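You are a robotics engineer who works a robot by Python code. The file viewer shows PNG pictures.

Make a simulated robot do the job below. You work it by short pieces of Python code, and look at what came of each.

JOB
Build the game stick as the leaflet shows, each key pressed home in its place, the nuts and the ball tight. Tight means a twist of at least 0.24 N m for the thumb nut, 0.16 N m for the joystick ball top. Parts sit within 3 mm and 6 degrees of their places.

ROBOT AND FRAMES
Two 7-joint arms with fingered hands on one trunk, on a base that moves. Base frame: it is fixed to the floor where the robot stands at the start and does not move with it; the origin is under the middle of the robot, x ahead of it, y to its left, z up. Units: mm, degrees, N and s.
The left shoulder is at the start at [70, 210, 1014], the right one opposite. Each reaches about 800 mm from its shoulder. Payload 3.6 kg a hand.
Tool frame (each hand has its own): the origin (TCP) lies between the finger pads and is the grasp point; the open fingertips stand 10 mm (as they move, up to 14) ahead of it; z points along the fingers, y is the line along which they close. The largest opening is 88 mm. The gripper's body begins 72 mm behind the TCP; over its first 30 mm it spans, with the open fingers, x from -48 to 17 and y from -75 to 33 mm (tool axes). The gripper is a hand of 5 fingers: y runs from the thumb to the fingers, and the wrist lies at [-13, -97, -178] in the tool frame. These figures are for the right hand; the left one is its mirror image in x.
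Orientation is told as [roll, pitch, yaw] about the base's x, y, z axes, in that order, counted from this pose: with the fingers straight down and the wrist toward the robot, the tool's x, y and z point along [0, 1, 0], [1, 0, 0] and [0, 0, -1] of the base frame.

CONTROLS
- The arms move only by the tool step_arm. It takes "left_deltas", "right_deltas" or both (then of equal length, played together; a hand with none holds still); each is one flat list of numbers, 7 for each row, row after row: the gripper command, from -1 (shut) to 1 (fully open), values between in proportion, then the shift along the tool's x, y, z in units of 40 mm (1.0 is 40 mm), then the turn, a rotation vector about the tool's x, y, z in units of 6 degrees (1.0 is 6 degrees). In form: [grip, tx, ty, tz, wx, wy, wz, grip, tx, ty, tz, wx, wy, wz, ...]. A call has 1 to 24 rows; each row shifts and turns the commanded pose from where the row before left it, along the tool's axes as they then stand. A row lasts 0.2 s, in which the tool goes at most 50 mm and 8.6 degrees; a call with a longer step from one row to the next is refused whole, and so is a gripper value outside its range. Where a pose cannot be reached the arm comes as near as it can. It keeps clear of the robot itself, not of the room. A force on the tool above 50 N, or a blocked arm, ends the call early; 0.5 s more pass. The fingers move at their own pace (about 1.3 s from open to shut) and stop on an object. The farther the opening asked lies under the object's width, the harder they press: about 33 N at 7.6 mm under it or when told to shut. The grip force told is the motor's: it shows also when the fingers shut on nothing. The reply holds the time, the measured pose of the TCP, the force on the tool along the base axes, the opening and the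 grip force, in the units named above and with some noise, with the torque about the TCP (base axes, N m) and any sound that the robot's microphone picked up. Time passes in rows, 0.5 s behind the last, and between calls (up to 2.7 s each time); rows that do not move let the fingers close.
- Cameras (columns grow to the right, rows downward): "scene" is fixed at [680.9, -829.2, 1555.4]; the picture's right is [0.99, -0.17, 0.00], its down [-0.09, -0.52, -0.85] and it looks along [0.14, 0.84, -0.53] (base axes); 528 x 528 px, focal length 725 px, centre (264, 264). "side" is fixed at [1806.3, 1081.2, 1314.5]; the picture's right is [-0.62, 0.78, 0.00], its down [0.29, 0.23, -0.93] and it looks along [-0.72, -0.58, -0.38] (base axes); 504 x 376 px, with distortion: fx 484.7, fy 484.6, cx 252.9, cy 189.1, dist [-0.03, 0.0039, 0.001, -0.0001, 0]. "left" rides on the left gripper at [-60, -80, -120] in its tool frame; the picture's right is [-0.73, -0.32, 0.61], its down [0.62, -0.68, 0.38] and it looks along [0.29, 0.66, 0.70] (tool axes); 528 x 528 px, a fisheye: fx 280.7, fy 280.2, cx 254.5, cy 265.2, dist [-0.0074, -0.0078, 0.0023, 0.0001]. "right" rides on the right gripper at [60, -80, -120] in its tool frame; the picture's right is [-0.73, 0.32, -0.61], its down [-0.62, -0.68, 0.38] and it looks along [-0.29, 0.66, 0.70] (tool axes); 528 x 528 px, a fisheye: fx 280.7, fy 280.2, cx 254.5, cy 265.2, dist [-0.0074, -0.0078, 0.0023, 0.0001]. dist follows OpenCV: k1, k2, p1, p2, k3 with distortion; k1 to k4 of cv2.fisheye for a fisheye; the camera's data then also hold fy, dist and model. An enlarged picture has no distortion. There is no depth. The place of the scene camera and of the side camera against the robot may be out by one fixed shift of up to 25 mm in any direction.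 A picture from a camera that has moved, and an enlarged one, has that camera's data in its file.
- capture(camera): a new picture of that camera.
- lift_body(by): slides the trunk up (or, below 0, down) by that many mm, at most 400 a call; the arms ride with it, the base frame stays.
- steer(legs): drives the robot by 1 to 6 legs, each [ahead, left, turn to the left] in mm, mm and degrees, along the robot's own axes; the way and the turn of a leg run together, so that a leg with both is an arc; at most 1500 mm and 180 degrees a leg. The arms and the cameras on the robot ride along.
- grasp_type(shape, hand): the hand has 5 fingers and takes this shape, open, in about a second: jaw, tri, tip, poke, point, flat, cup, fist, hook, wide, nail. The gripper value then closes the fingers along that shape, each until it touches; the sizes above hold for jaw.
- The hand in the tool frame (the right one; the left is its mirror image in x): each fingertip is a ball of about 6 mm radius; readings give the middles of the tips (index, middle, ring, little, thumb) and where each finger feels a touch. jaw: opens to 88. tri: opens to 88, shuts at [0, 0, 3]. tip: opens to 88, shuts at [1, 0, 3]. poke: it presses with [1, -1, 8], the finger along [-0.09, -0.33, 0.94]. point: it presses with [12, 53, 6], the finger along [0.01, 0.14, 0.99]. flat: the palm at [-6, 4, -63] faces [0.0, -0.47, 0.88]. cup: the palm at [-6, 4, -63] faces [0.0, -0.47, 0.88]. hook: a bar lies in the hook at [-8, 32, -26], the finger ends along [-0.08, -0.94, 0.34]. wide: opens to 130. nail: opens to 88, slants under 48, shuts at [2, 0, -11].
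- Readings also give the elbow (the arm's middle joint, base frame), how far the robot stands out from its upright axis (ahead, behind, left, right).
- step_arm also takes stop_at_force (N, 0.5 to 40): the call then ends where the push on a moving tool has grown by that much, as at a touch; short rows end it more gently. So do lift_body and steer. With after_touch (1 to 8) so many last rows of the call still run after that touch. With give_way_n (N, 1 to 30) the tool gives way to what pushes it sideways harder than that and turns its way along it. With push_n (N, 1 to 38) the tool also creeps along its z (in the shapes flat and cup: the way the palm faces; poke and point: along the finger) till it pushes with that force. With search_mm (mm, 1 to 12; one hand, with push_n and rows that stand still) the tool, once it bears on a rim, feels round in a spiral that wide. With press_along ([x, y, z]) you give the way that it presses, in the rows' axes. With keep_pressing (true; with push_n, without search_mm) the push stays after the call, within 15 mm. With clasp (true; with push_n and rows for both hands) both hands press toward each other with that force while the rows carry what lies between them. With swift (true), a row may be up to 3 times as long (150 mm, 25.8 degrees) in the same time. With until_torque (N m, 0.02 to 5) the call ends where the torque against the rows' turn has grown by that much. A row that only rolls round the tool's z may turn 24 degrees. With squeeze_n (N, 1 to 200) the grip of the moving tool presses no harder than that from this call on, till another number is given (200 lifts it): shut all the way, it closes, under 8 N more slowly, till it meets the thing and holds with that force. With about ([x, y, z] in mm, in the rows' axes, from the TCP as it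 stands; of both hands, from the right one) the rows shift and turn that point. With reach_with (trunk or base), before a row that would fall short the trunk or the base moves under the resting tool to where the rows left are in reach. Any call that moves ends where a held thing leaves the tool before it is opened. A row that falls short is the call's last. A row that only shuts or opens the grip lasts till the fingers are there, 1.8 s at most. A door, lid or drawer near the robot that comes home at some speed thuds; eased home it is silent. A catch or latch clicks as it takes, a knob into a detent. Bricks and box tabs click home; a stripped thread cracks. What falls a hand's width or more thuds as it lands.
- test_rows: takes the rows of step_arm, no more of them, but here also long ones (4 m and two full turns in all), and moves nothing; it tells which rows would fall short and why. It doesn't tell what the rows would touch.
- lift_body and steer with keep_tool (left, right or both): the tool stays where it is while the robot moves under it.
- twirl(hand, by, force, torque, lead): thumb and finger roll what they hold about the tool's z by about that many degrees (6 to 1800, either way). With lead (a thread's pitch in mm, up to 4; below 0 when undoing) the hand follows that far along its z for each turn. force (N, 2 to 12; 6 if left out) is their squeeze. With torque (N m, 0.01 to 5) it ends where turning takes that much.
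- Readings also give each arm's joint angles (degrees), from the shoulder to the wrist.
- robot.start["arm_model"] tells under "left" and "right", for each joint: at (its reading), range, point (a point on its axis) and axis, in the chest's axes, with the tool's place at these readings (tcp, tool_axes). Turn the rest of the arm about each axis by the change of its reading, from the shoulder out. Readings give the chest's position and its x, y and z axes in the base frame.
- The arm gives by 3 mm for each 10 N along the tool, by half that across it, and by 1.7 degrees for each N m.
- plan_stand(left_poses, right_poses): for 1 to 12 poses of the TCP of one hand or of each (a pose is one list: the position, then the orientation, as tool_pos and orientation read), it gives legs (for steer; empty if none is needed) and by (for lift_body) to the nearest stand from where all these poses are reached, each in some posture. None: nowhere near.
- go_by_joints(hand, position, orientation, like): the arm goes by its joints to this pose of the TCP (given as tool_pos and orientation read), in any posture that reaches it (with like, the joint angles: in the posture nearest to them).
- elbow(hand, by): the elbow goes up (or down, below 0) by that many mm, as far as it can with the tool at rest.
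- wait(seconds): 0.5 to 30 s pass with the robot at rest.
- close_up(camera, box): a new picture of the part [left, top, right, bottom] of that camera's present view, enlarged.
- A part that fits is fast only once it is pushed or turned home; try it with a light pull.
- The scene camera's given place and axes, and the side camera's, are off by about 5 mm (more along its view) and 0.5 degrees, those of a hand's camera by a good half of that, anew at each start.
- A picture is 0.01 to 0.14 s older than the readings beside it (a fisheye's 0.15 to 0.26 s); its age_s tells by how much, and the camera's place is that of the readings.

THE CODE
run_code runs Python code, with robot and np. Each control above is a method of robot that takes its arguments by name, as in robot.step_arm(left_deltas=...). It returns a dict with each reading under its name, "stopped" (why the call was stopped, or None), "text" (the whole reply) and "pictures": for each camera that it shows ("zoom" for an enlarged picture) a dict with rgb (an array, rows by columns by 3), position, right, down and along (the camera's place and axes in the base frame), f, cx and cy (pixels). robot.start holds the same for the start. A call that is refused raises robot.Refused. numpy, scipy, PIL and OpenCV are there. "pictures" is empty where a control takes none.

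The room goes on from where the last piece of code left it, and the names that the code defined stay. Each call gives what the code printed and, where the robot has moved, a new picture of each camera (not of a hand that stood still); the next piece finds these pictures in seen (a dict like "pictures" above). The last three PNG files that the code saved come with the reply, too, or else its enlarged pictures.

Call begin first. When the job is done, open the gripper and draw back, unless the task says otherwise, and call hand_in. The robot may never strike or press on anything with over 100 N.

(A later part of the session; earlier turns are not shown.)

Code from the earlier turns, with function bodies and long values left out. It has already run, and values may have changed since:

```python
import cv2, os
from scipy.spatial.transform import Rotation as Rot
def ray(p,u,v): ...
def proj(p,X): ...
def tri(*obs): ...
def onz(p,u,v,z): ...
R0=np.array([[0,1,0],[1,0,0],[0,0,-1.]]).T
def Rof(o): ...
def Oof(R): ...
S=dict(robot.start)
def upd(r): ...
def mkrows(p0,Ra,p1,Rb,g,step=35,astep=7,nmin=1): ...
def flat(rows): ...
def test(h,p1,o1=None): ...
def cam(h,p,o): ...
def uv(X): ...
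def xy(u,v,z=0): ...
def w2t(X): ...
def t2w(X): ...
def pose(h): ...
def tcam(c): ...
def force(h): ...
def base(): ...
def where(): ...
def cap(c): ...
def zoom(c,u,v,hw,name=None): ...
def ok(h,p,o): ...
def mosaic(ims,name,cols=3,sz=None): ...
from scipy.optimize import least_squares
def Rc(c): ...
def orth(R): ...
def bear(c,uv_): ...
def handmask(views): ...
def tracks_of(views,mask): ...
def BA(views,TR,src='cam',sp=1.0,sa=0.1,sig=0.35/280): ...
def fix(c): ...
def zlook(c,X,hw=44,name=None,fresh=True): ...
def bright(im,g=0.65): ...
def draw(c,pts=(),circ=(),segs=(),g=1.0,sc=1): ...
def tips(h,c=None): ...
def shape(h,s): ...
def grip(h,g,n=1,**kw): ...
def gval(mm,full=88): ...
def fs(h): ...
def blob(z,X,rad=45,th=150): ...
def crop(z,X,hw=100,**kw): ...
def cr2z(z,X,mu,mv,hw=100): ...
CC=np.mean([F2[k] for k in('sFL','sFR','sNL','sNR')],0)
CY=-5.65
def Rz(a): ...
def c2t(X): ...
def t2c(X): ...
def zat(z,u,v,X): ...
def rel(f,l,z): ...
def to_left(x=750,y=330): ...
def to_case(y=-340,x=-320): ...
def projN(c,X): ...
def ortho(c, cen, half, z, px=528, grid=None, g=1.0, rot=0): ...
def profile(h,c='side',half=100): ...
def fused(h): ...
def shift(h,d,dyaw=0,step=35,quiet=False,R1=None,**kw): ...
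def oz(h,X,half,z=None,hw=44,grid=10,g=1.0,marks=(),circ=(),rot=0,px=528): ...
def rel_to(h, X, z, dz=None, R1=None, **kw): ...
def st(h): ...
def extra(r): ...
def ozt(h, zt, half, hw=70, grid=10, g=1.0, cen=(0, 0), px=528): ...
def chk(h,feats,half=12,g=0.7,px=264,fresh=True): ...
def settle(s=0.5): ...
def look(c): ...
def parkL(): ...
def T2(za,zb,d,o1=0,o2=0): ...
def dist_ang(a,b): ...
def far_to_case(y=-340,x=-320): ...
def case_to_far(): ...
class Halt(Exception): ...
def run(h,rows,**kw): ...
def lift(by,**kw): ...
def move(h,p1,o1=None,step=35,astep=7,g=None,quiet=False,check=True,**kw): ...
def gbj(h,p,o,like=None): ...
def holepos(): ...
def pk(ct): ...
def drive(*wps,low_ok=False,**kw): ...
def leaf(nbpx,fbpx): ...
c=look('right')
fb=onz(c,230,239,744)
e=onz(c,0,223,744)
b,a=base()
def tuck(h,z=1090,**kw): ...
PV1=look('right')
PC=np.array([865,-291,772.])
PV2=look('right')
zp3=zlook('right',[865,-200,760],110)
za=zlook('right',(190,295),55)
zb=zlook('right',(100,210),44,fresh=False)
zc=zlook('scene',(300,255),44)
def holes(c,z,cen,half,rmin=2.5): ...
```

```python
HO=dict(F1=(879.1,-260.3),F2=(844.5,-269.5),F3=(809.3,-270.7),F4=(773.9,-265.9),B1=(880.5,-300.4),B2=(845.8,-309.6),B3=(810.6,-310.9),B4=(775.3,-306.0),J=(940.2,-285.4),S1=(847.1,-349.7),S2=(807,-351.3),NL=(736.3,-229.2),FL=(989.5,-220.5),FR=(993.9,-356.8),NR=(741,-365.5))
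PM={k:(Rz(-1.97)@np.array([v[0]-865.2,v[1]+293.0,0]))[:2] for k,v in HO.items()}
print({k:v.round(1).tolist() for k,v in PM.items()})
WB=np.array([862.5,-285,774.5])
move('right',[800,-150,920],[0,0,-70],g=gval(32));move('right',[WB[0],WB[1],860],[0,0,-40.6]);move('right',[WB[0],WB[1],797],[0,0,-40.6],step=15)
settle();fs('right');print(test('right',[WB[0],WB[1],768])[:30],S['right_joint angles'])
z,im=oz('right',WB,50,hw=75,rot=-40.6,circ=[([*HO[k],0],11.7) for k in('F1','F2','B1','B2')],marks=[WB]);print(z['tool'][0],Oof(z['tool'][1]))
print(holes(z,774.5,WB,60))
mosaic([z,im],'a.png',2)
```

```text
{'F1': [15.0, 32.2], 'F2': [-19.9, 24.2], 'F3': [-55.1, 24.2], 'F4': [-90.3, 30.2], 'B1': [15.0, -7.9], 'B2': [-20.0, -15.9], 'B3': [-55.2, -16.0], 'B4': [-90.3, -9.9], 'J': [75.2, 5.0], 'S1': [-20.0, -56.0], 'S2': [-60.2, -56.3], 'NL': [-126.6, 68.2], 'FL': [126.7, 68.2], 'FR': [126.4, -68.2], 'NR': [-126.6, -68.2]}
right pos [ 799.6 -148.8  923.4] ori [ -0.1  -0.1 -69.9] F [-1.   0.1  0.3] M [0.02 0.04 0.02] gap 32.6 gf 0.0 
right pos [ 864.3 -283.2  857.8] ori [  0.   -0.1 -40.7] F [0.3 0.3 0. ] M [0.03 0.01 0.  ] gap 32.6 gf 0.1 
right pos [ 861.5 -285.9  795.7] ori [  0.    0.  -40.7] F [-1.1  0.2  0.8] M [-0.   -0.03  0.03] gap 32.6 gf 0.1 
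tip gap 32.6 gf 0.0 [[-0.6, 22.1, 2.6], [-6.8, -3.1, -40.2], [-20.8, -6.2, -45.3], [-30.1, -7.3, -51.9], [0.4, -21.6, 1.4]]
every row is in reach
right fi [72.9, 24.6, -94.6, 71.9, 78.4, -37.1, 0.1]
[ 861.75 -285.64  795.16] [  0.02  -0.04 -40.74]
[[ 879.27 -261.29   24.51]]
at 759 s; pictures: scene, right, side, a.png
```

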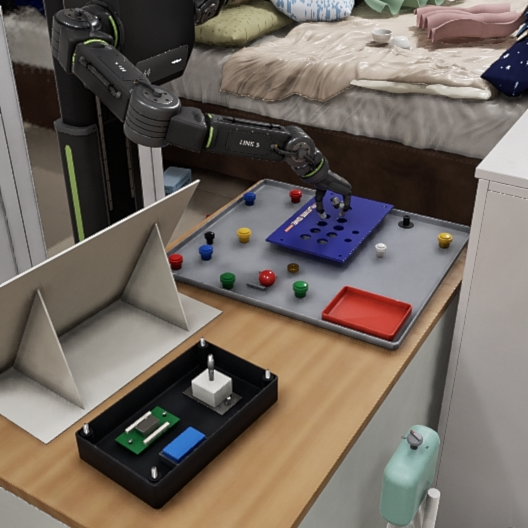

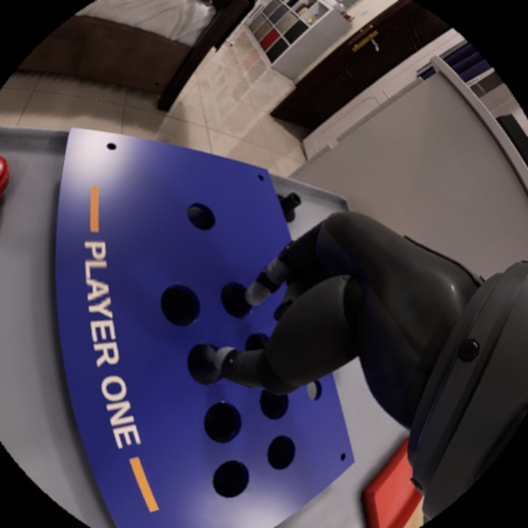

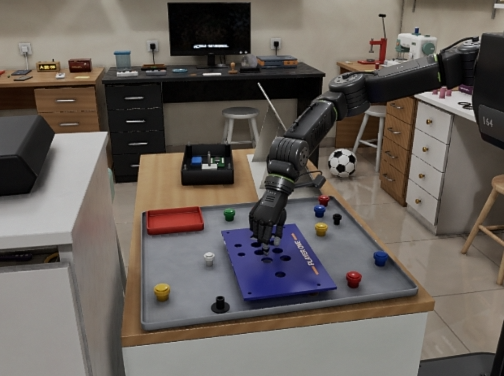

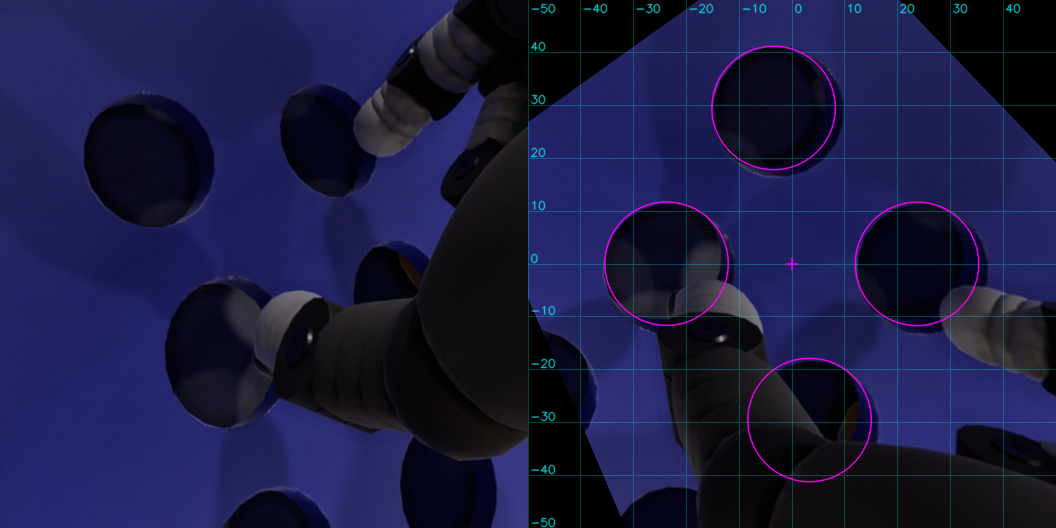

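```python
tgt=WB+Rz(-40.6)@[0.8,-0.7+1.2,0];tgt[2]=787
rel_to('right',tgt,z,R1=[0,0,-40.6],step=10)
p,_=fused('right');r=shift('right',[0,0,767.5-p[2]],step=2,stop_at_force=3)
print(fused('right')[0])
r=grip('right',-1,squeeze_n=12);settle();fs('right');extra(r)
r=shift('right',[0,0,8],step=2);r=upd(robot.wait(seconds=1));extra(r);fs('right')
from scipy.spatial.transform import Rotation
def panel_pose(c,R_,t_,it=2,show=False):
    # fit the panel's pose (top face) to the hole outlines seen in picture c
    for _ in range(it):
        cc=dict(c);cc['position']=R_.T@(c['position']-t_)
        for k in('right','down','along'): cc[k]=R_.T@c[k]
        H=holes(cc,0,(0,0),150,rmin=2.2);obs=[]
        for k,v in PM.items():
            if len(H)==0: break
            d=np.hypot(H[:,0]-v[0],H[:,1]-v[1]);i=d.argmin();dia={'J':21.5,'S':16}.get(k[0],24) if k not in('NL','NR','FL','FR') else 7
            if d[i]<14 and abs(H[i,2]-dia)<0.15*dia+1: obs.append((k,np.r_[v,0],R_@np.r_[H[i,:2],0]+t_))
        if len(obs)<4: print('few holes',[o[0] for o in obs]);return R_,t_
        M=np.array([o[1] for o in obs]);W=np.array([o[2] for o in obs])-c['position'];W/=np.linalg.norm(W,axis=1)[:,None]
        def res(x):
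            Rr=Rot.from_rotvec(x[3:],degrees=True).as_matrix()@R_;d=M@Rr.T+t_+x[:3]-c['position'];L=np.linalg.norm(d,axis=1)[:,None]
            return ((d/L-W)*L).ravel()
        s=least_squares(res,np.zeros(6),loss='soft_l1',f_scale=0.3);R_=Rot.from_rotvec(s.x[3:],degrees=True).as_matrix()@R_;t_=t_+s.x[:3]
    print('panel',t_.round(1),'rpy',Rot.from_matrix(R_).as_euler('xyz',degrees=True).round(1),[o[0] for o in obs],'rms',np.sqrt(np.mean(s.fun**2)).round(2))
    return R_,t_
c=look('right');Rpn,tpn=panel_pose(c,Rz(1.97),np.array([865.2,-293,780.]),3)
z=zlook('right',pose('right')[0],60,fresh=False);mosaic([bright(z['rgb'],.7)],'a.png',1)
```

```text
right pos [ 861.1 -286.6  788.6] ori [  0.    0.2 -40.2] F [ 0.2 -0.4 -0.6] M [ 0.01 -0.02 -0.04] gap 32.6 gf 0.0 
right pos [ 863.2 -286.7  766.4] ori [  0.    0.2 -40.2] F [-0.4 -0.   0.4] M [-0.02 -0.02 -0.02] gap 32.6 gf 0.0 
[ 863.52 -285.98  766.36]
tip gap 9.3 gf 7.0 [[4.7, 6.0, 3.5], [-7.0, -1.8, -48.7], [-20.7, -4.5, -54.8], [-31.2, -4.9, -59.5], [-2.3, -10.2, 1.1]]
['left_mean force: [0.11, 0.16, 0.13]', 'right_mean force: [0.05, 0.16, -0.12]', 'right_touch: [[0.9, 7.0, -3.9], -, -, -, [0.4, -11.5, -4.0]]', 'stops so far: 4, the hardest at 60 N']
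right pos [ 862.5 -286.1  775.7] ori [  0.    0.2 -40.2] F [ 0.1 -0.  -3. ] M [-0.03  0.04  0.  ] gap 8.3 gf 12.1 
['left_mean force: [-0.21, 0.16, -0.13]', 'right_mean force: [0.08, -0.1, -2.94]', 'right_touch: [[8.4, 7.5, -7.6], -, -, -, [3.9, -10.2, -4.7]]', 'stops so far: 4, the hardest at 60 N']
tip gap 7.1 gf 11.6 [[5.9, 3.1, 1.5], [-7.0, -1.8, -48.7], [-21.1, -2.5, -54.9], [-30.9, -3.5, -59.8], [3.9, -9.8, 2.7]]
few holes ['F1', 'F3']
at 769 s; pictures: scene, right, side, a.png
```

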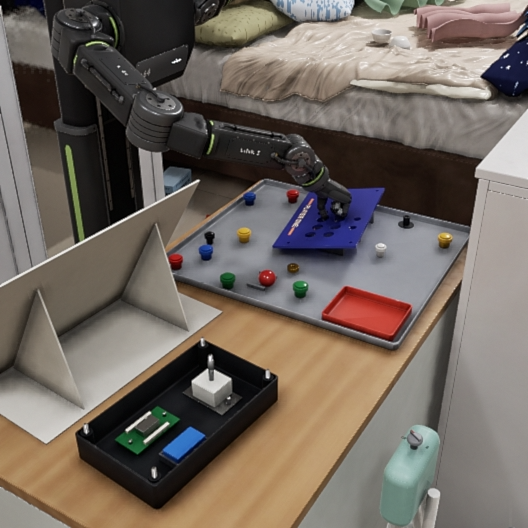

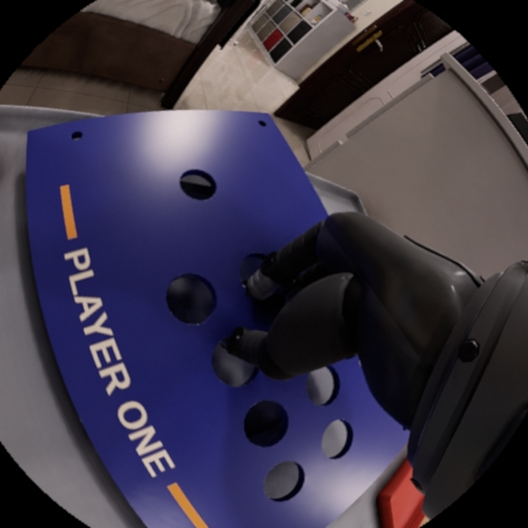

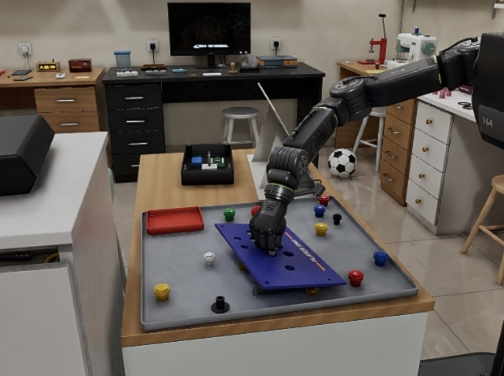

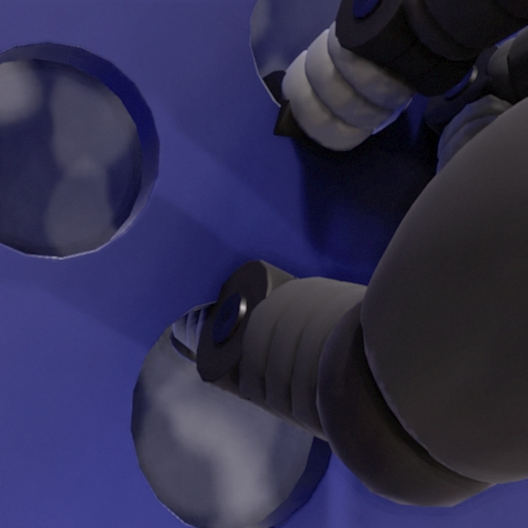

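```python
def pnp(c,picks,R_,t_):
    M=np.array([np.r_[PM[k],0] for k in picks]);W=np.array([ray(c,*v)[1] for v in picks.values()])
    def res(x):
        Rr=Rot.from_rotvec(x[3:],degrees=True).as_matrix()@R_;d=M@Rr.T+t_+x[:3]-c['position'];L=np.linalg.norm(d,axis=1)[:,None]
        return ((d/L-W)*L).ravel()
    s=least_squares(res,np.zeros(6));R2=Rot.from_rotvec(s.x[3:],degrees=True).as_matrix()@R_;t2=t_+s.x[:3]
    print('pnp',t2.round(1),Rot.from_matrix(R2).as_euler('xyz',degrees=True).round(1),np.sqrt(np.mean(s.fun**2)).round(2));return R2,t2
Rpn,tpn=pnp(c,dict(FL=(77,135),FR=(262,123),J=(198,184),F1=(191,299),F3=(266,423),F4=(284,481),B4=(337,439)),Rz(0),np.array([865,-293,790.]))
def pcorners(R_,t_): return np.array([R_@np.array([x,y,-6])+t_ for x in(-141.5,141.5) for y in(-84,99)])
print(pcorners(Rpn,tpn).round())
p,R=c['tool'];print('web centre in tool',R.T@(Rpn@[-2.5,8.1,0]+tpn-p),'COM',R.T@(Rpn@[2.4,8,-3]+tpn-p),[ (k,(R.T@(Rpn@np.r_[PM[k],0]+tpn-p)).round(1)) for k in('F2','B1')])
z=zoom('side',280,260,70)
```

```text
pnp [ 869.3 -287.4  790. ] [-12.3   0.9  13.6] 0.13
[[ 752. -402.  804.]
 [ 709. -228.  765.]
 [1027. -335.  800.]
 [ 984. -161.  761.]]
web centre in tool [  4.97  -2.07 -12.66] COM [ 8.45  1.4  -9.68] [('F2', array([  0.2, -25. ,  -9.4])), ('B1', array([  9.9,  20.9, -15.9]))]
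at 769 s; pictures: 840_zoom.png
```

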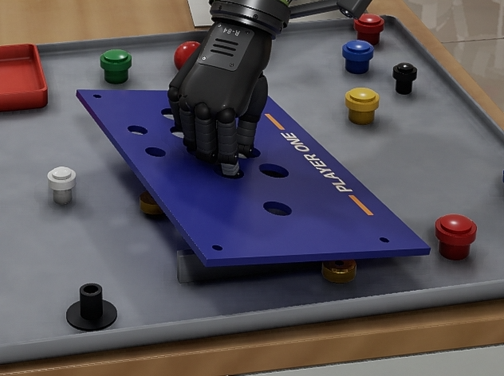

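```python
def holes(c,z,cen,half,rmin=2.5):
    px=int(half*2*3);im=ortho(c,cen,half,z,px=px).astype(int);s=2*half/px
    blue=(im[...,2]-im[...,1]>HT[0])&(im[...,2]>HT[1])
    n,lab,stt,ce=cv2.connectedComponentsWithStats((~blue).astype(np.uint8));out=[]
    for i in range(1,n):
        w,h,a=stt[i,2:5]
        if a*s*s>np.pi*rmin**2 and abs(w-h)<0.15*w and a>0.7*w*h and w*s<40:
            out.append((cen[0]+(ce[i][0]-px/2+0.5)*s,cen[1]-(ce[i][1]-px/2+0.5)*s,2*np.sqrt(a/np.pi)*s))
    return np.array(out)
HT=[35,60]
def inpanel(c,R_,t_):
    cc=dict(c);cc['position']=R_.T@(c['position']-t_)
    for k in('right','down','along'): cc[k]=R_.T@c[k]
    return cc
REF={}
def track_panel(c,R_,t_,it=3,verbose=True):
    # match small patches of the rectified picture against the reference picture of the panel
    keys=REF['keys']
    for _ in range(it):
        cc=inpanel(c,R_,t_);obs=[]
        for k,(pt,tmpl,hw) in keys.items():
            m=6;im=edge(ortho(cc,pt,hw+m,0,px=int((hw+m)*2*4)))
            s=cv2.matchTemplate(im,tmpl,cv2.TM_CCOEFF_NORMED);_,mx,_,(u,v)=cv2.minMaxLoc(s)
            if mx>0.3 and 0<u<s.shape[1]-1 and 0<v<s.shape[0]-1:
                du=0.5*(s[v,u-1]-s[v,u+1])/(s[v,u-1]-2*s[v,u]+s[v,u+1]);dv=0.5*(s[v-1,u]-s[v+1,u])/(s[v-1,u]-2*s[v,u]+s[v+1,u])
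                obs.append((k,np.r_[pt,0],R_@np.r_[pt[0]+(u+du-m*4)/4,pt[1]-(v+dv-m*4)/4,0]+t_))
        if len(obs)<4: print('few',[o[0] for o in obs]);return R_,t_
        M=np.array([o[1] for o in obs]);W=np.array([o[2] for o in obs])-c['position'];W/=np.linalg.norm(W,axis=1)[:,None]
        def res(x):
            Rr=Rot.from_rotvec(x[3:],degrees=True).as_matrix()@R_;d=M@Rr.T+t_+x[:3]-c['position'];L=np.linalg.norm(d,axis=1)[:,None]
            return ((d/L-W)*L).ravel()
        s=least_squares(res,np.zeros(6),loss='cauchy',f_scale=0.3);R_=Rot.from_rotvec(s.x[3:],degrees=True).as_matrix()@R_;t_=t_+s.x[:3]
    if verbose: print('panel',t_.round(1),'rpy',Rot.from_matrix(R_).as_euler('xyz',degrees=True).round(1),len(obs),'med',np.median(np.abs(s.fun)).round(2))
    return R_,t_
def edge(im):
    f=im.astype(np.float32);g=np.log(f[...,2]+10)-np.log(f[...,1]+10);h=np.log(f.mean(2)+10)
    out=0
    for q in(g,h):
        q=cv2.GaussianBlur(q,(0,0),1.5);out=out+np.hypot(cv2.Sobel(q,cv2.CV_32F,1,0),cv2.Sobel(q,cv2.CV_32F,0,1))
    return np.sqrt(out)
cc=inpanel(PV2,Rz(1.97),np.array([865.2,-293.5,774.5]));REF['keys']={}
def ring(r,hw):
    px=int(hw*8);a=(np.arange(px)-px/2+0.5)/4;d=np.hypot(*np.meshgrid(a,a));return np.exp(-((d-r)/0.6)**2).astype(np.float32)
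for k in('F1','F3','F4','B4','J','FL','FR','NL'):
    r_={'J':10.9}.get(k,12.2) if k not in('FL','FR','NL') else 3.6;hw=int(r_+3);REF['keys'][k]=(PM[k],ring(r_,hw),hw)
for i,x in enumerate((-78,-45,-15,15,45,78)): REF['keys']['t%d'%i]=(np.array([x,77.]),edge(ortho(cc,(x,77),14,0,px=112)),14)
Rpn,tpn=track_panel(c,Rpn,tpn)
def inhand(c,R_,t_): p,R=c['tool'];return R.T@R_,R.T@(t_-p)
def panel_now(h='right'):
    global IH
    c=look(h);p,R=c['tool'];R_,t_=track_panel(c,R@IH[0],p+R@IH[1]);IH=inhand(c,R_,t_)
    print('   in hand',IH[1].round(1),Rot.from_matrix(R0@IH[0]).as_euler('xyz',degrees=True).round(1),'gap',S[h+'_finger_gap']);return c,R_,t_
IH=inhand(c,Rpn,tpn)
for i in range(4):
    shift('right',[0,0,5],step=2.5);c,Rpn,tpn=panel_now()
for i in range(2):
    r=upd(robot.wait(seconds=6));extra(r);c,Rpn,tpn=panel_now()
print(pcorners(Rpn,tpn).round())
```

```text
panel [ 869.5 -287.2  790.2] rpy [-12.3   1.1  13.6] 13 med 0.08
right pos [ 861.7 -284.9  779.8] ori [  0.    0.2 -40.2] F [-0.4  0.5 -3.4] M [-0.01  0.03 -0.01] gap 6.5 gf 12.2 
few ['FR']
   in hand [  2.5   5.8 -14.6] [-12.5   0.9  53.8] gap 6.6
right pos [ 862.3 -285.7  785. ] ori [  0.    0.2 -40.2] F [-0.3 -0.7 -3.6] M [-0.04  0.06  0.02] gap 7.4 gf 12.5 
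panel [ 871.5 -287.1  787.8] rpy [-3.  -1.4 13.2] 5 med 0.16
   in hand [ 4.3  7.  -2.9] [-3.1 -1.4 53.4] gap 7.4
right pos [ 863.2 -285.   791. ] ori [  0.    0.2 -40.2] F [ 0.5  0.2 -3.3] M [-0.    0.06 -0.04] gap 7.2 gf 12.1 
few ['F3', 't2', 't5']
   in hand [ 4.3  7.  -2.9] [-3.1 -1.4 53.4] gap 6.6
right pos [ 865.  -285.8  795.8] ori [  0.    0.2 -40.2] F [-0.5 -0.7 -2.6] M [0.   0.04 0.  ] gap 6.6 gf 12.2 
few ['F3', 't2']
   in hand [ 4.3  7.  -2.9] [-3.1 -1.4 53.4] gap 6.6
['left_mean force: [0.0, 0.01, -0.05]', 'right_mean force: [0.01, 0.01, -3.05]', 'right_touch: [[1.3, 9.2, -8.7], -, -, -, [1.7, -8.2, -6.4]]', 'stops so far: 4, the hardest at 60 N']
few ['t1', 't2', 't5']
   in hand [ 4.3  7.  -2.9] [-3.1 -1.4 53.4] gap 6.9
['left_mean force: [-0.06, 0.11, 0.1]', 'right_mean force: [0.08, -0.08, -3.07]', 'right_touch: [[1.5, 9.7, -8.5], -, -, -, [2.5, -9.4, -7.4]]', 'stops so far: 4, the hardest at 60 N']
few ['FL', 't2', 't5']
   in hand [ 4.3  7.  -2.9] [-3.1 -1.4 53.4] gap 7.0
[[ 754. -401.  794.]
 [ 712. -223.  784.]
 [1029. -336.  800.]
 [ 988. -158.  791.]]
at 789 s; pictures: scene, right, side
```

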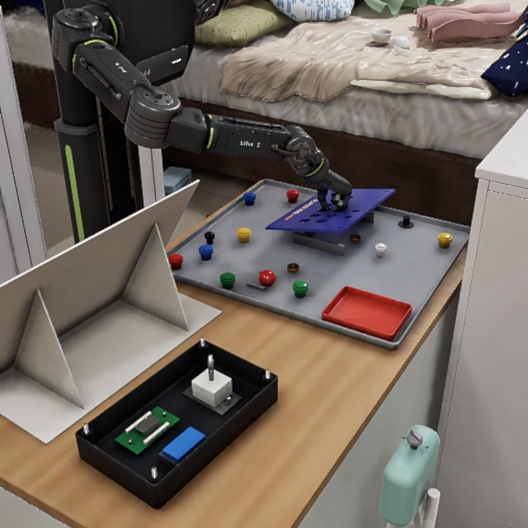

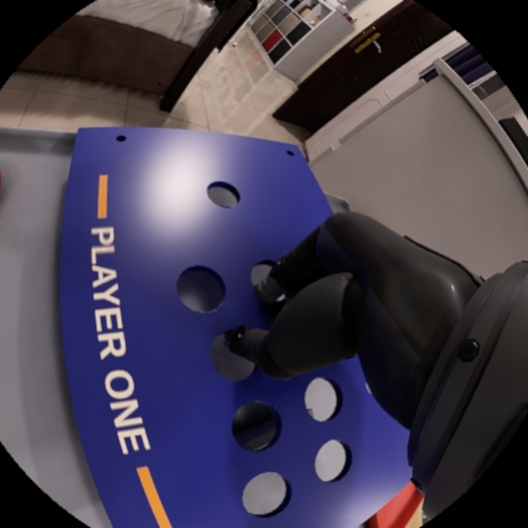

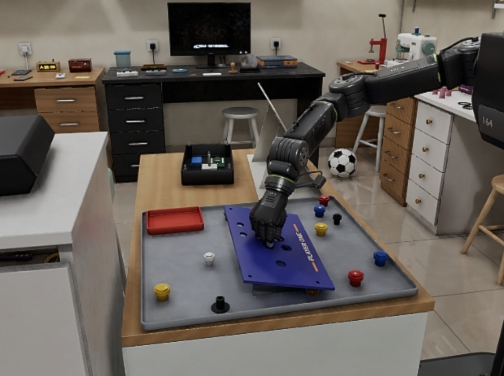

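```python
Rpn,tpn=pnp(c,dict(FL=(121,138),FR=(290,153),J=(223,194),F1=(201,289),F3=(256,426),F4=(267,493),B4=(333,461)),Rz(0),np.array([865,-293,810.]))
IH=inhand(c,Rpn,tpn);c,Rpn,tpn=panel_now();print(pcorners(Rpn,tpn).round())
p,R=c['tool'];print('web centre in tool',R.T@(Rpn@[-2.5,8.1,0]+tpn-p),'COM',R.T@(Rpn@[2.4,8,-3]+tpn-p));fs('right')
z=zlook('right',p,55,fresh=False);z2=zoom('scene',332,210,44)
mosaic([bright(z['rgb'],.6),bright(z2['rgb'],.7)],'a.png',2)
```

```text
pnp [ 868.5 -291.6  810.3] [-13.1   5.1   0.7] 0.19
panel [ 868.8 -291.3  810.9] rpy [-13.1   5.4   0.6] 13 med 0.07
   in hand [ -1.7   7.3 -15.2] [-13.3   5.2  40.7] gap 7.0
[[ 730. -376.  837.]
 [ 724. -198.  796.]
 [1012. -373.  811.]
 [1006. -195.  769.]]
web centre in tool [  2.55   0.12 -13.59] COM [  4.97   4.13 -10.26]
tip gap 7.0 gf 11.9 [[0.0, 5.2, 1.7], [-7.0, -1.8, -48.7], [-21.1, -2.5, -54.9], [-30.9, -3.5, -59.8], [1.0, -7.6, 0.8]]
at 789 s; pictures: a.png
```

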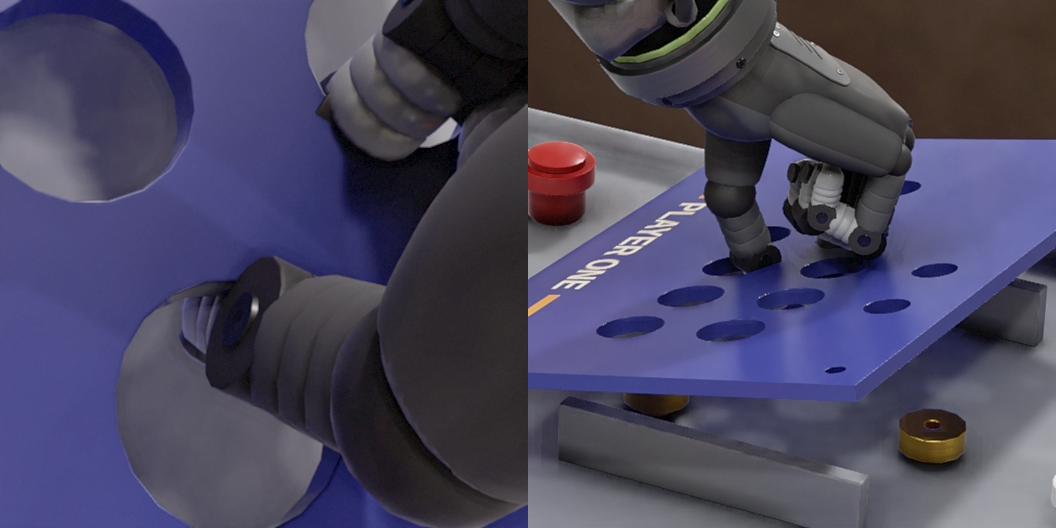

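```python
def panel_to(t_goal,yaw,c,step=15,astep=2,**kw):
    Rt=Rz(yaw)@IH[0].T;pt=np.array(t_goal,float)-Rt@IH[1]
    return rel_to('right',pt,c,R1=Rt,step=step,astep=astep,**kw)
panel_to([868,-291,815],2,c);c,Rpn,tpn=panel_now()
for d in([0,40,0],[-40,-40,0],[40,0,0]):
    shift('right',d,step=25,quiet=True);c,Rpn,tpn=panel_now()
r=upd(robot.wait(seconds=10));extra(r);c,Rpn,tpn=panel_now()
```

```text
right pos [ 864.  -281.5  801.4] ori [ 13.4   4.7 -38.9] F [-0.6 -0.  -3.7] M [ 0.    0.01 -0.01] gap 7.0 gf 11.9 
panel [ 866.9 -291.   814.3] rpy [0.3 0.1 1.8] 13 med 0.06
   in hand [ -1.8   7.3 -15.3] [-13.    5.3  40.6] gap 7.0
panel [ 867.2 -250.3  814.7] rpy [-0.2  1.5  5.7] 13 med 0.05
   in hand [ -1.9   7.8 -15.5] [-13.1   7.6  44. ] gap 7.2
panel [ 827.2 -291.9  813.3] rpy [0.4 0.6 3.7] 12 med 0.04
   in hand [ -2.    7.6 -15.4] [-12.7   6.3  42.3] gap 7.0
panel [ 866.6 -292.1  813.8] rpy [0.8 0.6 3.8] 13 med 0.06
   in hand [ -2.    7.7 -15.4] [-12.3   6.2  42.4] gap 7.4
['left_mean force: [-0.05, 0.01, -0.13]', 'right_mean force: [-0.07, 0.0, -3.04]', 'right_touch: [[1.5, 9.9, -9.5], -, -, -, [2.1, -9.2, -8.0]]', 'stops so far: 4, the hardest at 60 N']
panel [ 866.5 -292.2  813.8] rpy [2.5 1.2 1.6] 12 med 0.05
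   in hand [ -2.    7.6 -15.4] [-10.7   6.3  40.1] gap 7.4
at 806 s; pictures: scene, right, side
```

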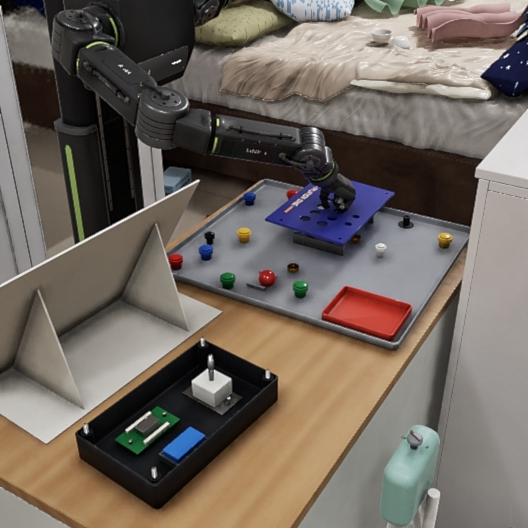

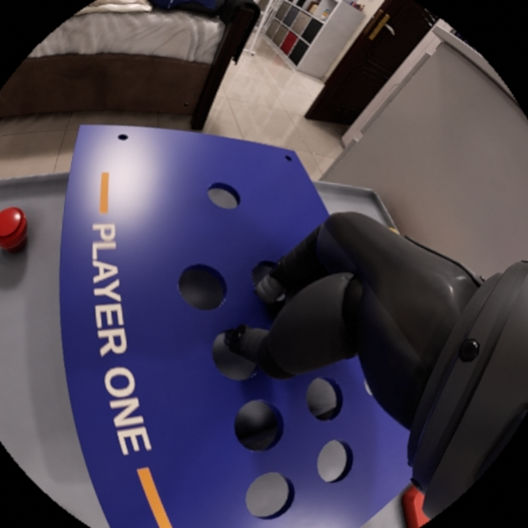

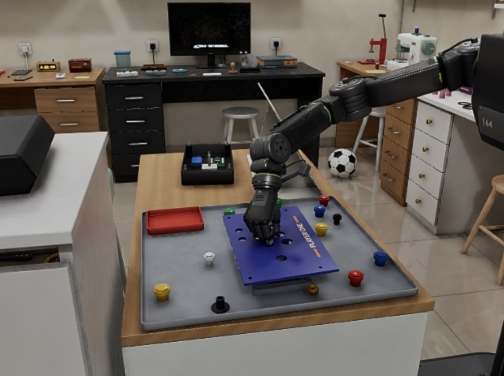

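```python
move('right',[864,-260,900],[0,0,-40],step=15,astep=2);c,Rpn,tpn=panel_now()
move('right',[800,-180,1110],[0,0,-60],step=20,astep=2);c,Rpn,tpn=panel_now()
b,a=base();move('right',rel(480,-150,1120),[0,0,a],step=15,astep=2);c,Rpn,tpn=panel_now();print(pcorners(Rpn,tpn).round(),S['right_joint angles'])
```

```text
right pos [ 864.1 -258.4  900.8] ori [  0.2  -0.1 -40.2] F [ 0.2  0.2 -3.3] M [-0.01  0.    0.  ] gap 6.6 gf 12.6 
panel [ 868.9 -265.8  916. ] rpy [-10.6   7.5   1.4] 13 med 0.07
   in hand [ -2.    7.6 -15.3] [-10.7   7.6  41.5] gap 6.6
right pos [ 800.7 -180.3 1108.7] ori [ -0.4  -0.1 -59.9] F [-0.3  0.1 -3.3] M [ 0.01  0.01 -0.02] gap 6.9 gf 11.7 
panel [ 803.5 -187.8 1123.7] rpy [ -9.9   8.6 -18.4] 12 med 0.08
   in hand [ -2.    7.5 -15.4] [-9.6  8.4 41.6] gap 6.9
right pos [ 747.2 -162.1 1121.3] ori [ -0.1   0.3 -90.3] F [ 0.1 -0.2 -3.1] M [0.02 0.03 0.01] gap 6.9 gf 11.7 
panel [ 745.7 -169.3 1136.7] rpy [ -8.5   9.1 -48.6] 12 med 0.05
   in hand [ -2.    7.3 -15.6] [-8.6  8.9 41.7] gap 6.9
[[ 591. -121. 1166.]
 [ 724.    2. 1139.]
 [ 776. -330. 1121.]
 [ 909. -207. 1094.]] [138.3, 46.5, -116.1, 119.6, 88.0, -70.8, 71.7]
at 817 s; pictures: scene, right, side
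```

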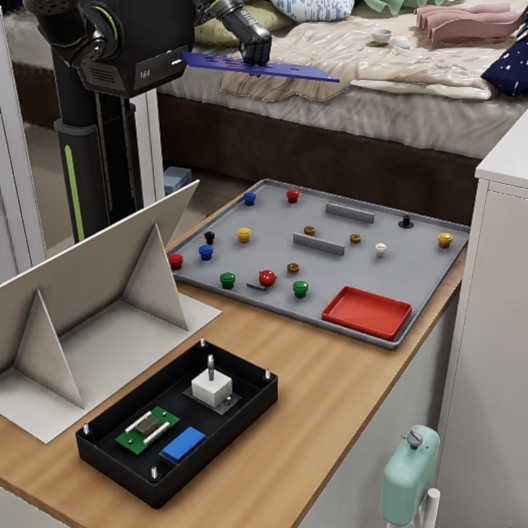

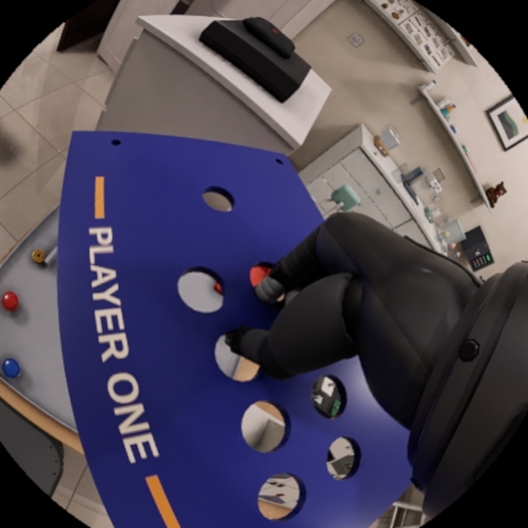

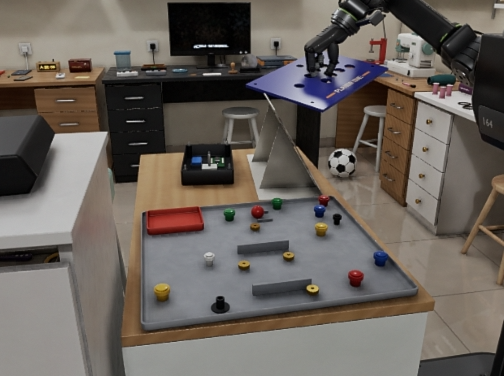

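```python
drive(('m',880,400),('m',200,400));c,Rpn,tpn=panel_now()
if IH[1][2]>-12: raise Halt('slipping')
drive(('t',-90),('m',-460,400),('m',-460,-300));c,Rpn,tpn=panel_now()
if IH[1][2]>-12: raise Halt('slipping')
drive(('t',-8));drive(('t',-8),('m',-335,-300));c,Rpn,tpn=panel_now();print(pcorners(Rpn,tpn).round())
def ptest(t_goal,yaw):
    Rt=Rz(yaw)@IH[0].T;pt=np.array(t_goal,float)-Rt@IH[1];print(pt.round(),Oof(Rt).round(1),test('right',pt,Rt).split('\n')[0][:260])
    for n,t in dict(cam=(60,-80,-120),wrist=(-13,-97,-178)).items(): print('  ',n,(pt+Rt@np.array(t,float)).round())
ptest([*CC[:2],880],CY);ptest([*CC[:2],796],CY)
```

```text
base [193. 403.] heading -90.6 chest z 1145.9 stop None
panel [  38.6  -84.7 1135.7] rpy [ -9.1   8.5 -49.1] 12 med 0.07
   in hand [ -1.9   6.8 -15.6] [-9.1  8.3 41.7] gap 6.5
base [-449. -305.] heading -89.4 chest z 1145.9 stop None
panel [-599.1 -794.  1136. ] rpy [ -8.2   9.2 -48.7] 12 med 0.08
   in hand [ -2.    7.1 -15.8] [-8.3  8.9 41.1] gap 6.2
base [-447. -304.] heading -7.4 chest z 1146.0 stop None
base [-337. -301.] heading -8.1 chest z 1145.6 stop None
panel [ 124.7 -521.2 1136.9] rpy [-7.6 10.2 33.3] 12 med 0.07
   in hand [ -2.    7.7 -15.6] [-7.7  9.9 41.4] gap 6.3
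[[  55. -667. 1167.]
 [ -48. -518. 1143.]
 [ 288. -515. 1117.]
 [ 185. -365. 1093.]]
[ 207. -354.  865.] [ 12.3  -2.3 -48. ] every row is in reach
   cam [ 175. -268.  992.]
   wrist [ 100. -311. 1032.]
[ 207. -354.  781.] [ 12.3  -2.3 -48. ] every row is in reach
   cam [ 175. -268.  908.]
   wrist [ 100. -311.  948.]
at 837 s; pictures: scene, right, left, side
```

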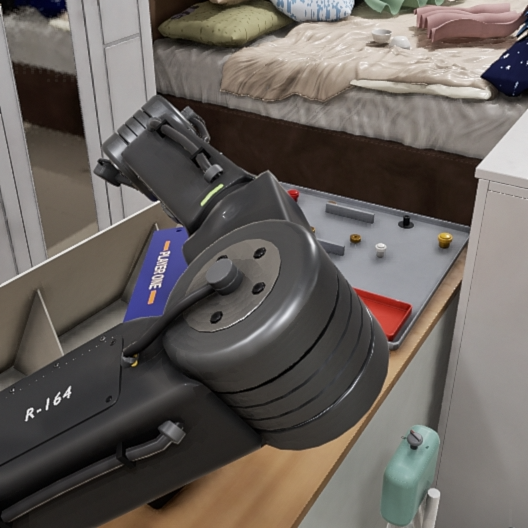

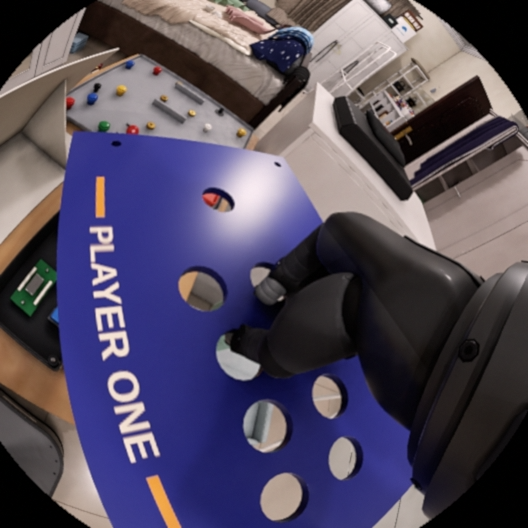

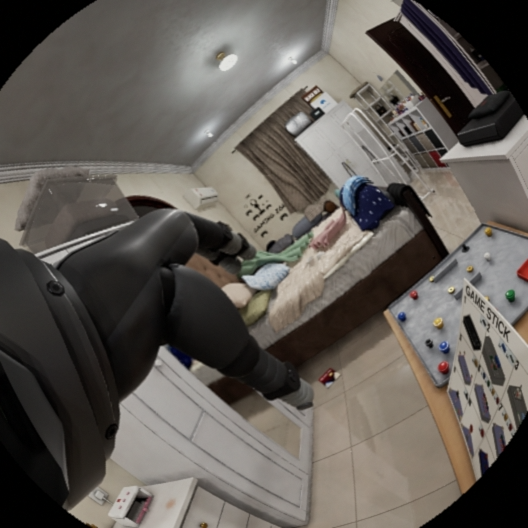

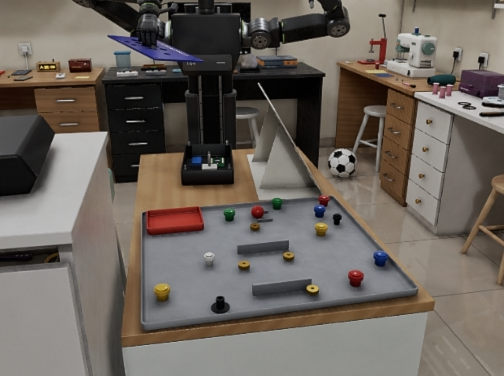

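```python
panel_to([190,-430,960],CY,c,step=20,astep=2);c,Rpn,tpn=panel_now()
panel_to([CC[0],CC[1]-10,875],CY,c,step=12,astep=2);c,Rpn,tpn=panel_now()
panel_to([CC[0],CC[1],850],CY,c,step=6,astep=1);c,Rpn,tpn=panel_now()
def perr(R_,t_):
    for k in('J','FL','FR','NL','NR'): print('  ',k,(t2c(R_@np.r_[PM[k],0]+t_)-np.r_[PM[k],0]).round(1),end='')
    print()
perr(Rpn,tpn)
```

```text
right pos [ 189.6 -420.1  944.1] ori [ 12.2  -2.2 -48. ] F [ 0.4 -0.7 -2.7] M [ 0.01 -0.01  0.  ] gap 5.7 gf 11.6 
panel [ 190.3 -429.3  959.5] rpy [ 2.1  2.3 -5.2] 12 med 0.11
   in hand [ -2.1   7.8 -15.6] [-5.4 12.2 41.6] gap 5.7
right pos [ 207.3 -363.1  859. ] ori [ 12.4  -5.4 -48.4] F [ 0.1  0.3 -2.4] M [-0.03  0.    0.01] gap 5.7 gf 12.0 
panel [ 207.3 -371.7  875. ] rpy [ 0.7  1.1 -5.4] 12 med 0.11
   in hand [ -2.    8.  -15.9] [-4.9 13.5 41.5] gap 5.7
right pos [ 210.  -355.5  834. ] ori [ 12.6  -6.9 -48.8] F [ 0.4  0.3 -2.9] M [-0.01  0.02  0.04] gap 5.8 gf 12.1 
panel [ 210.2 -364.3  849.6] rpy [-0.2  1.  -5.1] 12 med 0.06
   in hand [ -1.7   8.2 -16. ] [-4.7 14.7 42.4] gap 5.7
   J [  2.1  -0.7 848.3]   FL [  1.4  -0.2 847.2]   FR [  2.9  -0.2 847.6]   NL [  1.5  -2.8 851.5]   NR [  2.9  -2.8 851.9]
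at 847 s; pictures: scene, right, side
```

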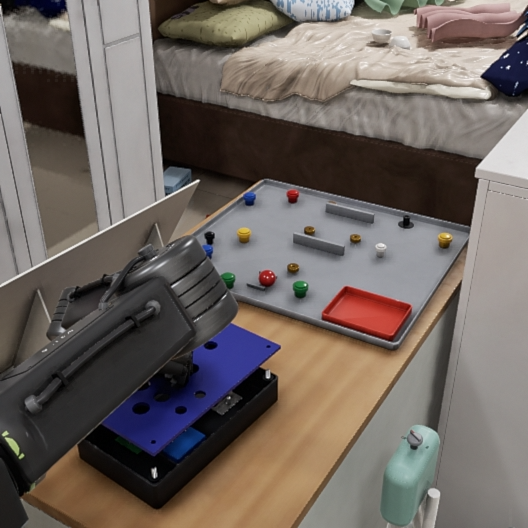

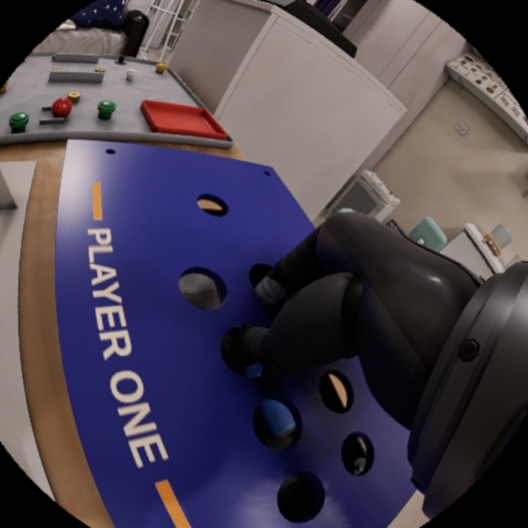

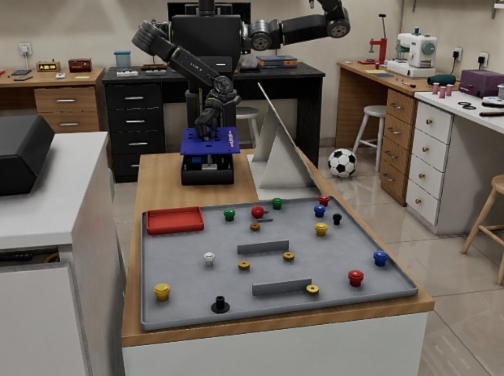

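```python
panel_to([CC[0],CC[1],843],CY,c,step=6,astep=1,quiet=True);c,Rpn,tpn=panel_now();perr(Rpn,tpn)
r=panel_to([CC[0],CC[1],818],CY,c,step=5,astep=1,stop_at_force=2);c,Rpn,tpn=panel_now();perr(Rpn,tpn)
z1=zlook('right',Rpn@np.r_[PM['J'],0]+tpn,44,fresh=False);z2=zoom('scene',154,460,44);z3=zoom('scene',268,368,44)
mosaic([bright(z['rgb'],.7) for z in(z1,z2,z3)],'a.png',3)
```

```text
panel [ 208.2 -361.4  843.5] rpy [ 0.2  0.4 -5.4] 12 med 0.07
   in hand [ -1.7   8.2 -16.1] [-4.6 14.8 42.4] gap 5.7
   J [ -0.1   1.5 843.1]   FL [ -0.4   1.7 843. ]   FR [  0.2   1.7 842.4]   NL [ -0.4   0.7 844.6]   NR [  0.2   0.7 844. ]
right pos [ 207.5 -355.1  802. ] ori [ 13.6  -8.  -49.8] F [-0.1 -0.6 -2.9] M [0.   0.   0.01] gap 5.7 gf 12.2 
panel [ 207.6 -363.   818. ] rpy [ 0.1  0.2 -5.9] 12 med 0.07
   in hand [ -1.6   8.2 -16.1] [-4.4 15.3 42.4] gap 5.7
   J [ -0.6  -0.7 817.7]   FL [ -0.3  -1.  817.6]   FR [ -0.8  -1.  817.3]   NL [ -0.3   0.  818.6]   NR [ -0.8   0.  818.4]
at 850 s; pictures: scene, right, side, a.png
```

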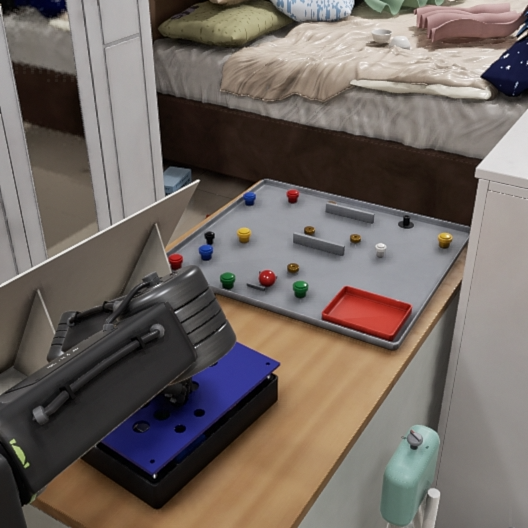

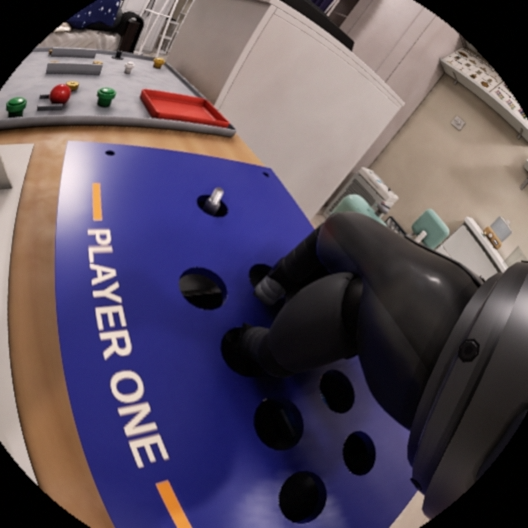

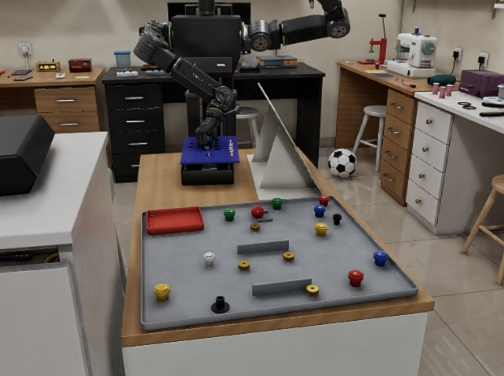

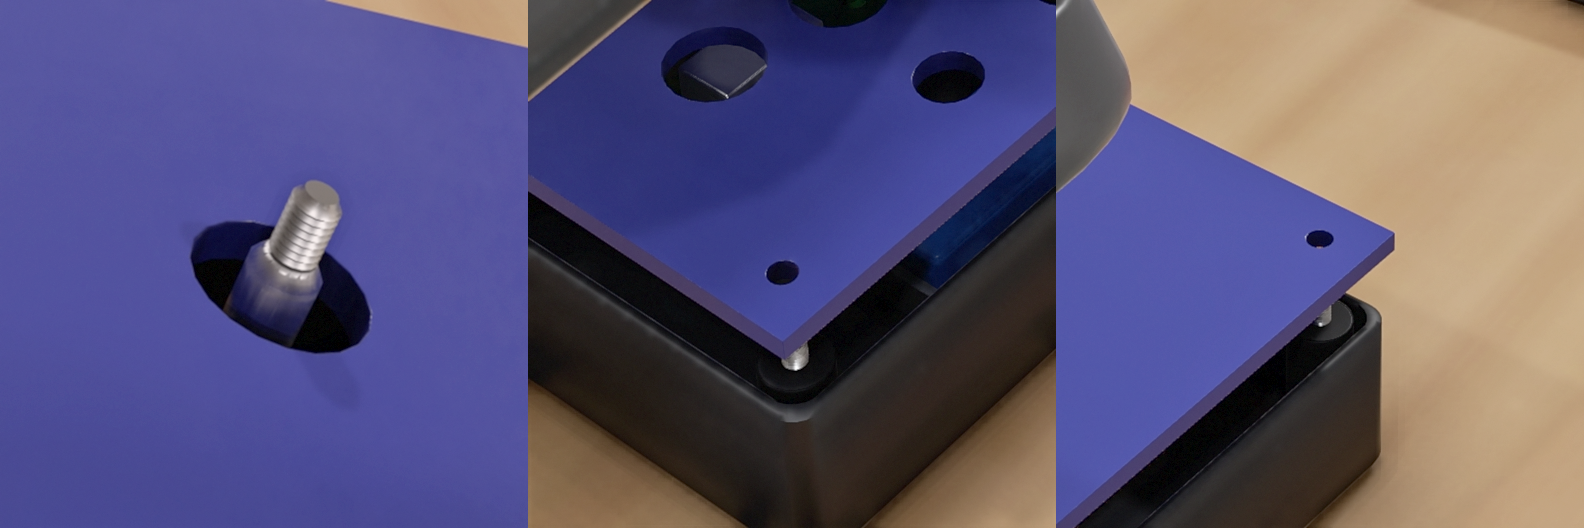

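```python
panel_to([CC[0],CC[1],815],CY,c,step=3,astep=1,quiet=True)
r=shift('right',[0,0,-22],step=1.5,stop_at_force=2.5);extra(r);c,Rpn,tpn=panel_now();perr(Rpn,tpn);st('right')
z1=zlook('right',Rpn@np.r_[PM['FL'],0]+tpn,44,fresh=False);z2=zoom('scene',154,466,44);z3=zoom('scene',268,372,44)
mosaic([bright(z['rgb'],.7) for z in(z1,z2,z3)],'a.png',3)
```

```text
right pos [ 207.5 -354.6  795.7] ori [ 13.5  -7.9 -49.4] F [-0.3 -0.7 -3.9] M [0.02 0.01 0.01] gap 5.0 gf 12.2 STOP stopped in row 5 (right hand): the force on the tool changed by as much as was asked; the commanded pose now l
['right_touch: [[4.2, 8.9, -10.0], -, -, -, [3.2, -9.3, -9.3]]', 'stops so far: 4, the hardest at 60 N', "stopped in row 5 (right hand): the force on the tool changed by as much as was asked; the commanded pose now lies on the row's line, as far along as the tool got"]
panel [ 208.4 -361.2  812.7] rpy [-0.2  0.  -4.2] 12 med 0.06
   in hand [ -1.7   7.7 -16.6] [-4.4 15.1 43.5] gap 5.1
   J [ -0.1   3.2 812.7]   FL [ -1.7   4.5 812.4]   FR [  1.7   4.5 812.9]   NL [ -1.6  -1.8 812.5]   NR [  1.8  -1.8 812.9]
right pos [ 207.5 -354.1  795.9] ori [ 13.5  -7.9 -49.3] F [ 0.8  0.3 -2.8] M [-0.02  0.01 -0.01] gap 5.1 gf 11.8 STOP stopped in row 5 (right hand): the force on the tool changed by as much as was asked; the commanded pose now l
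at 853 s; pictures: scene, right, side, a.png
```

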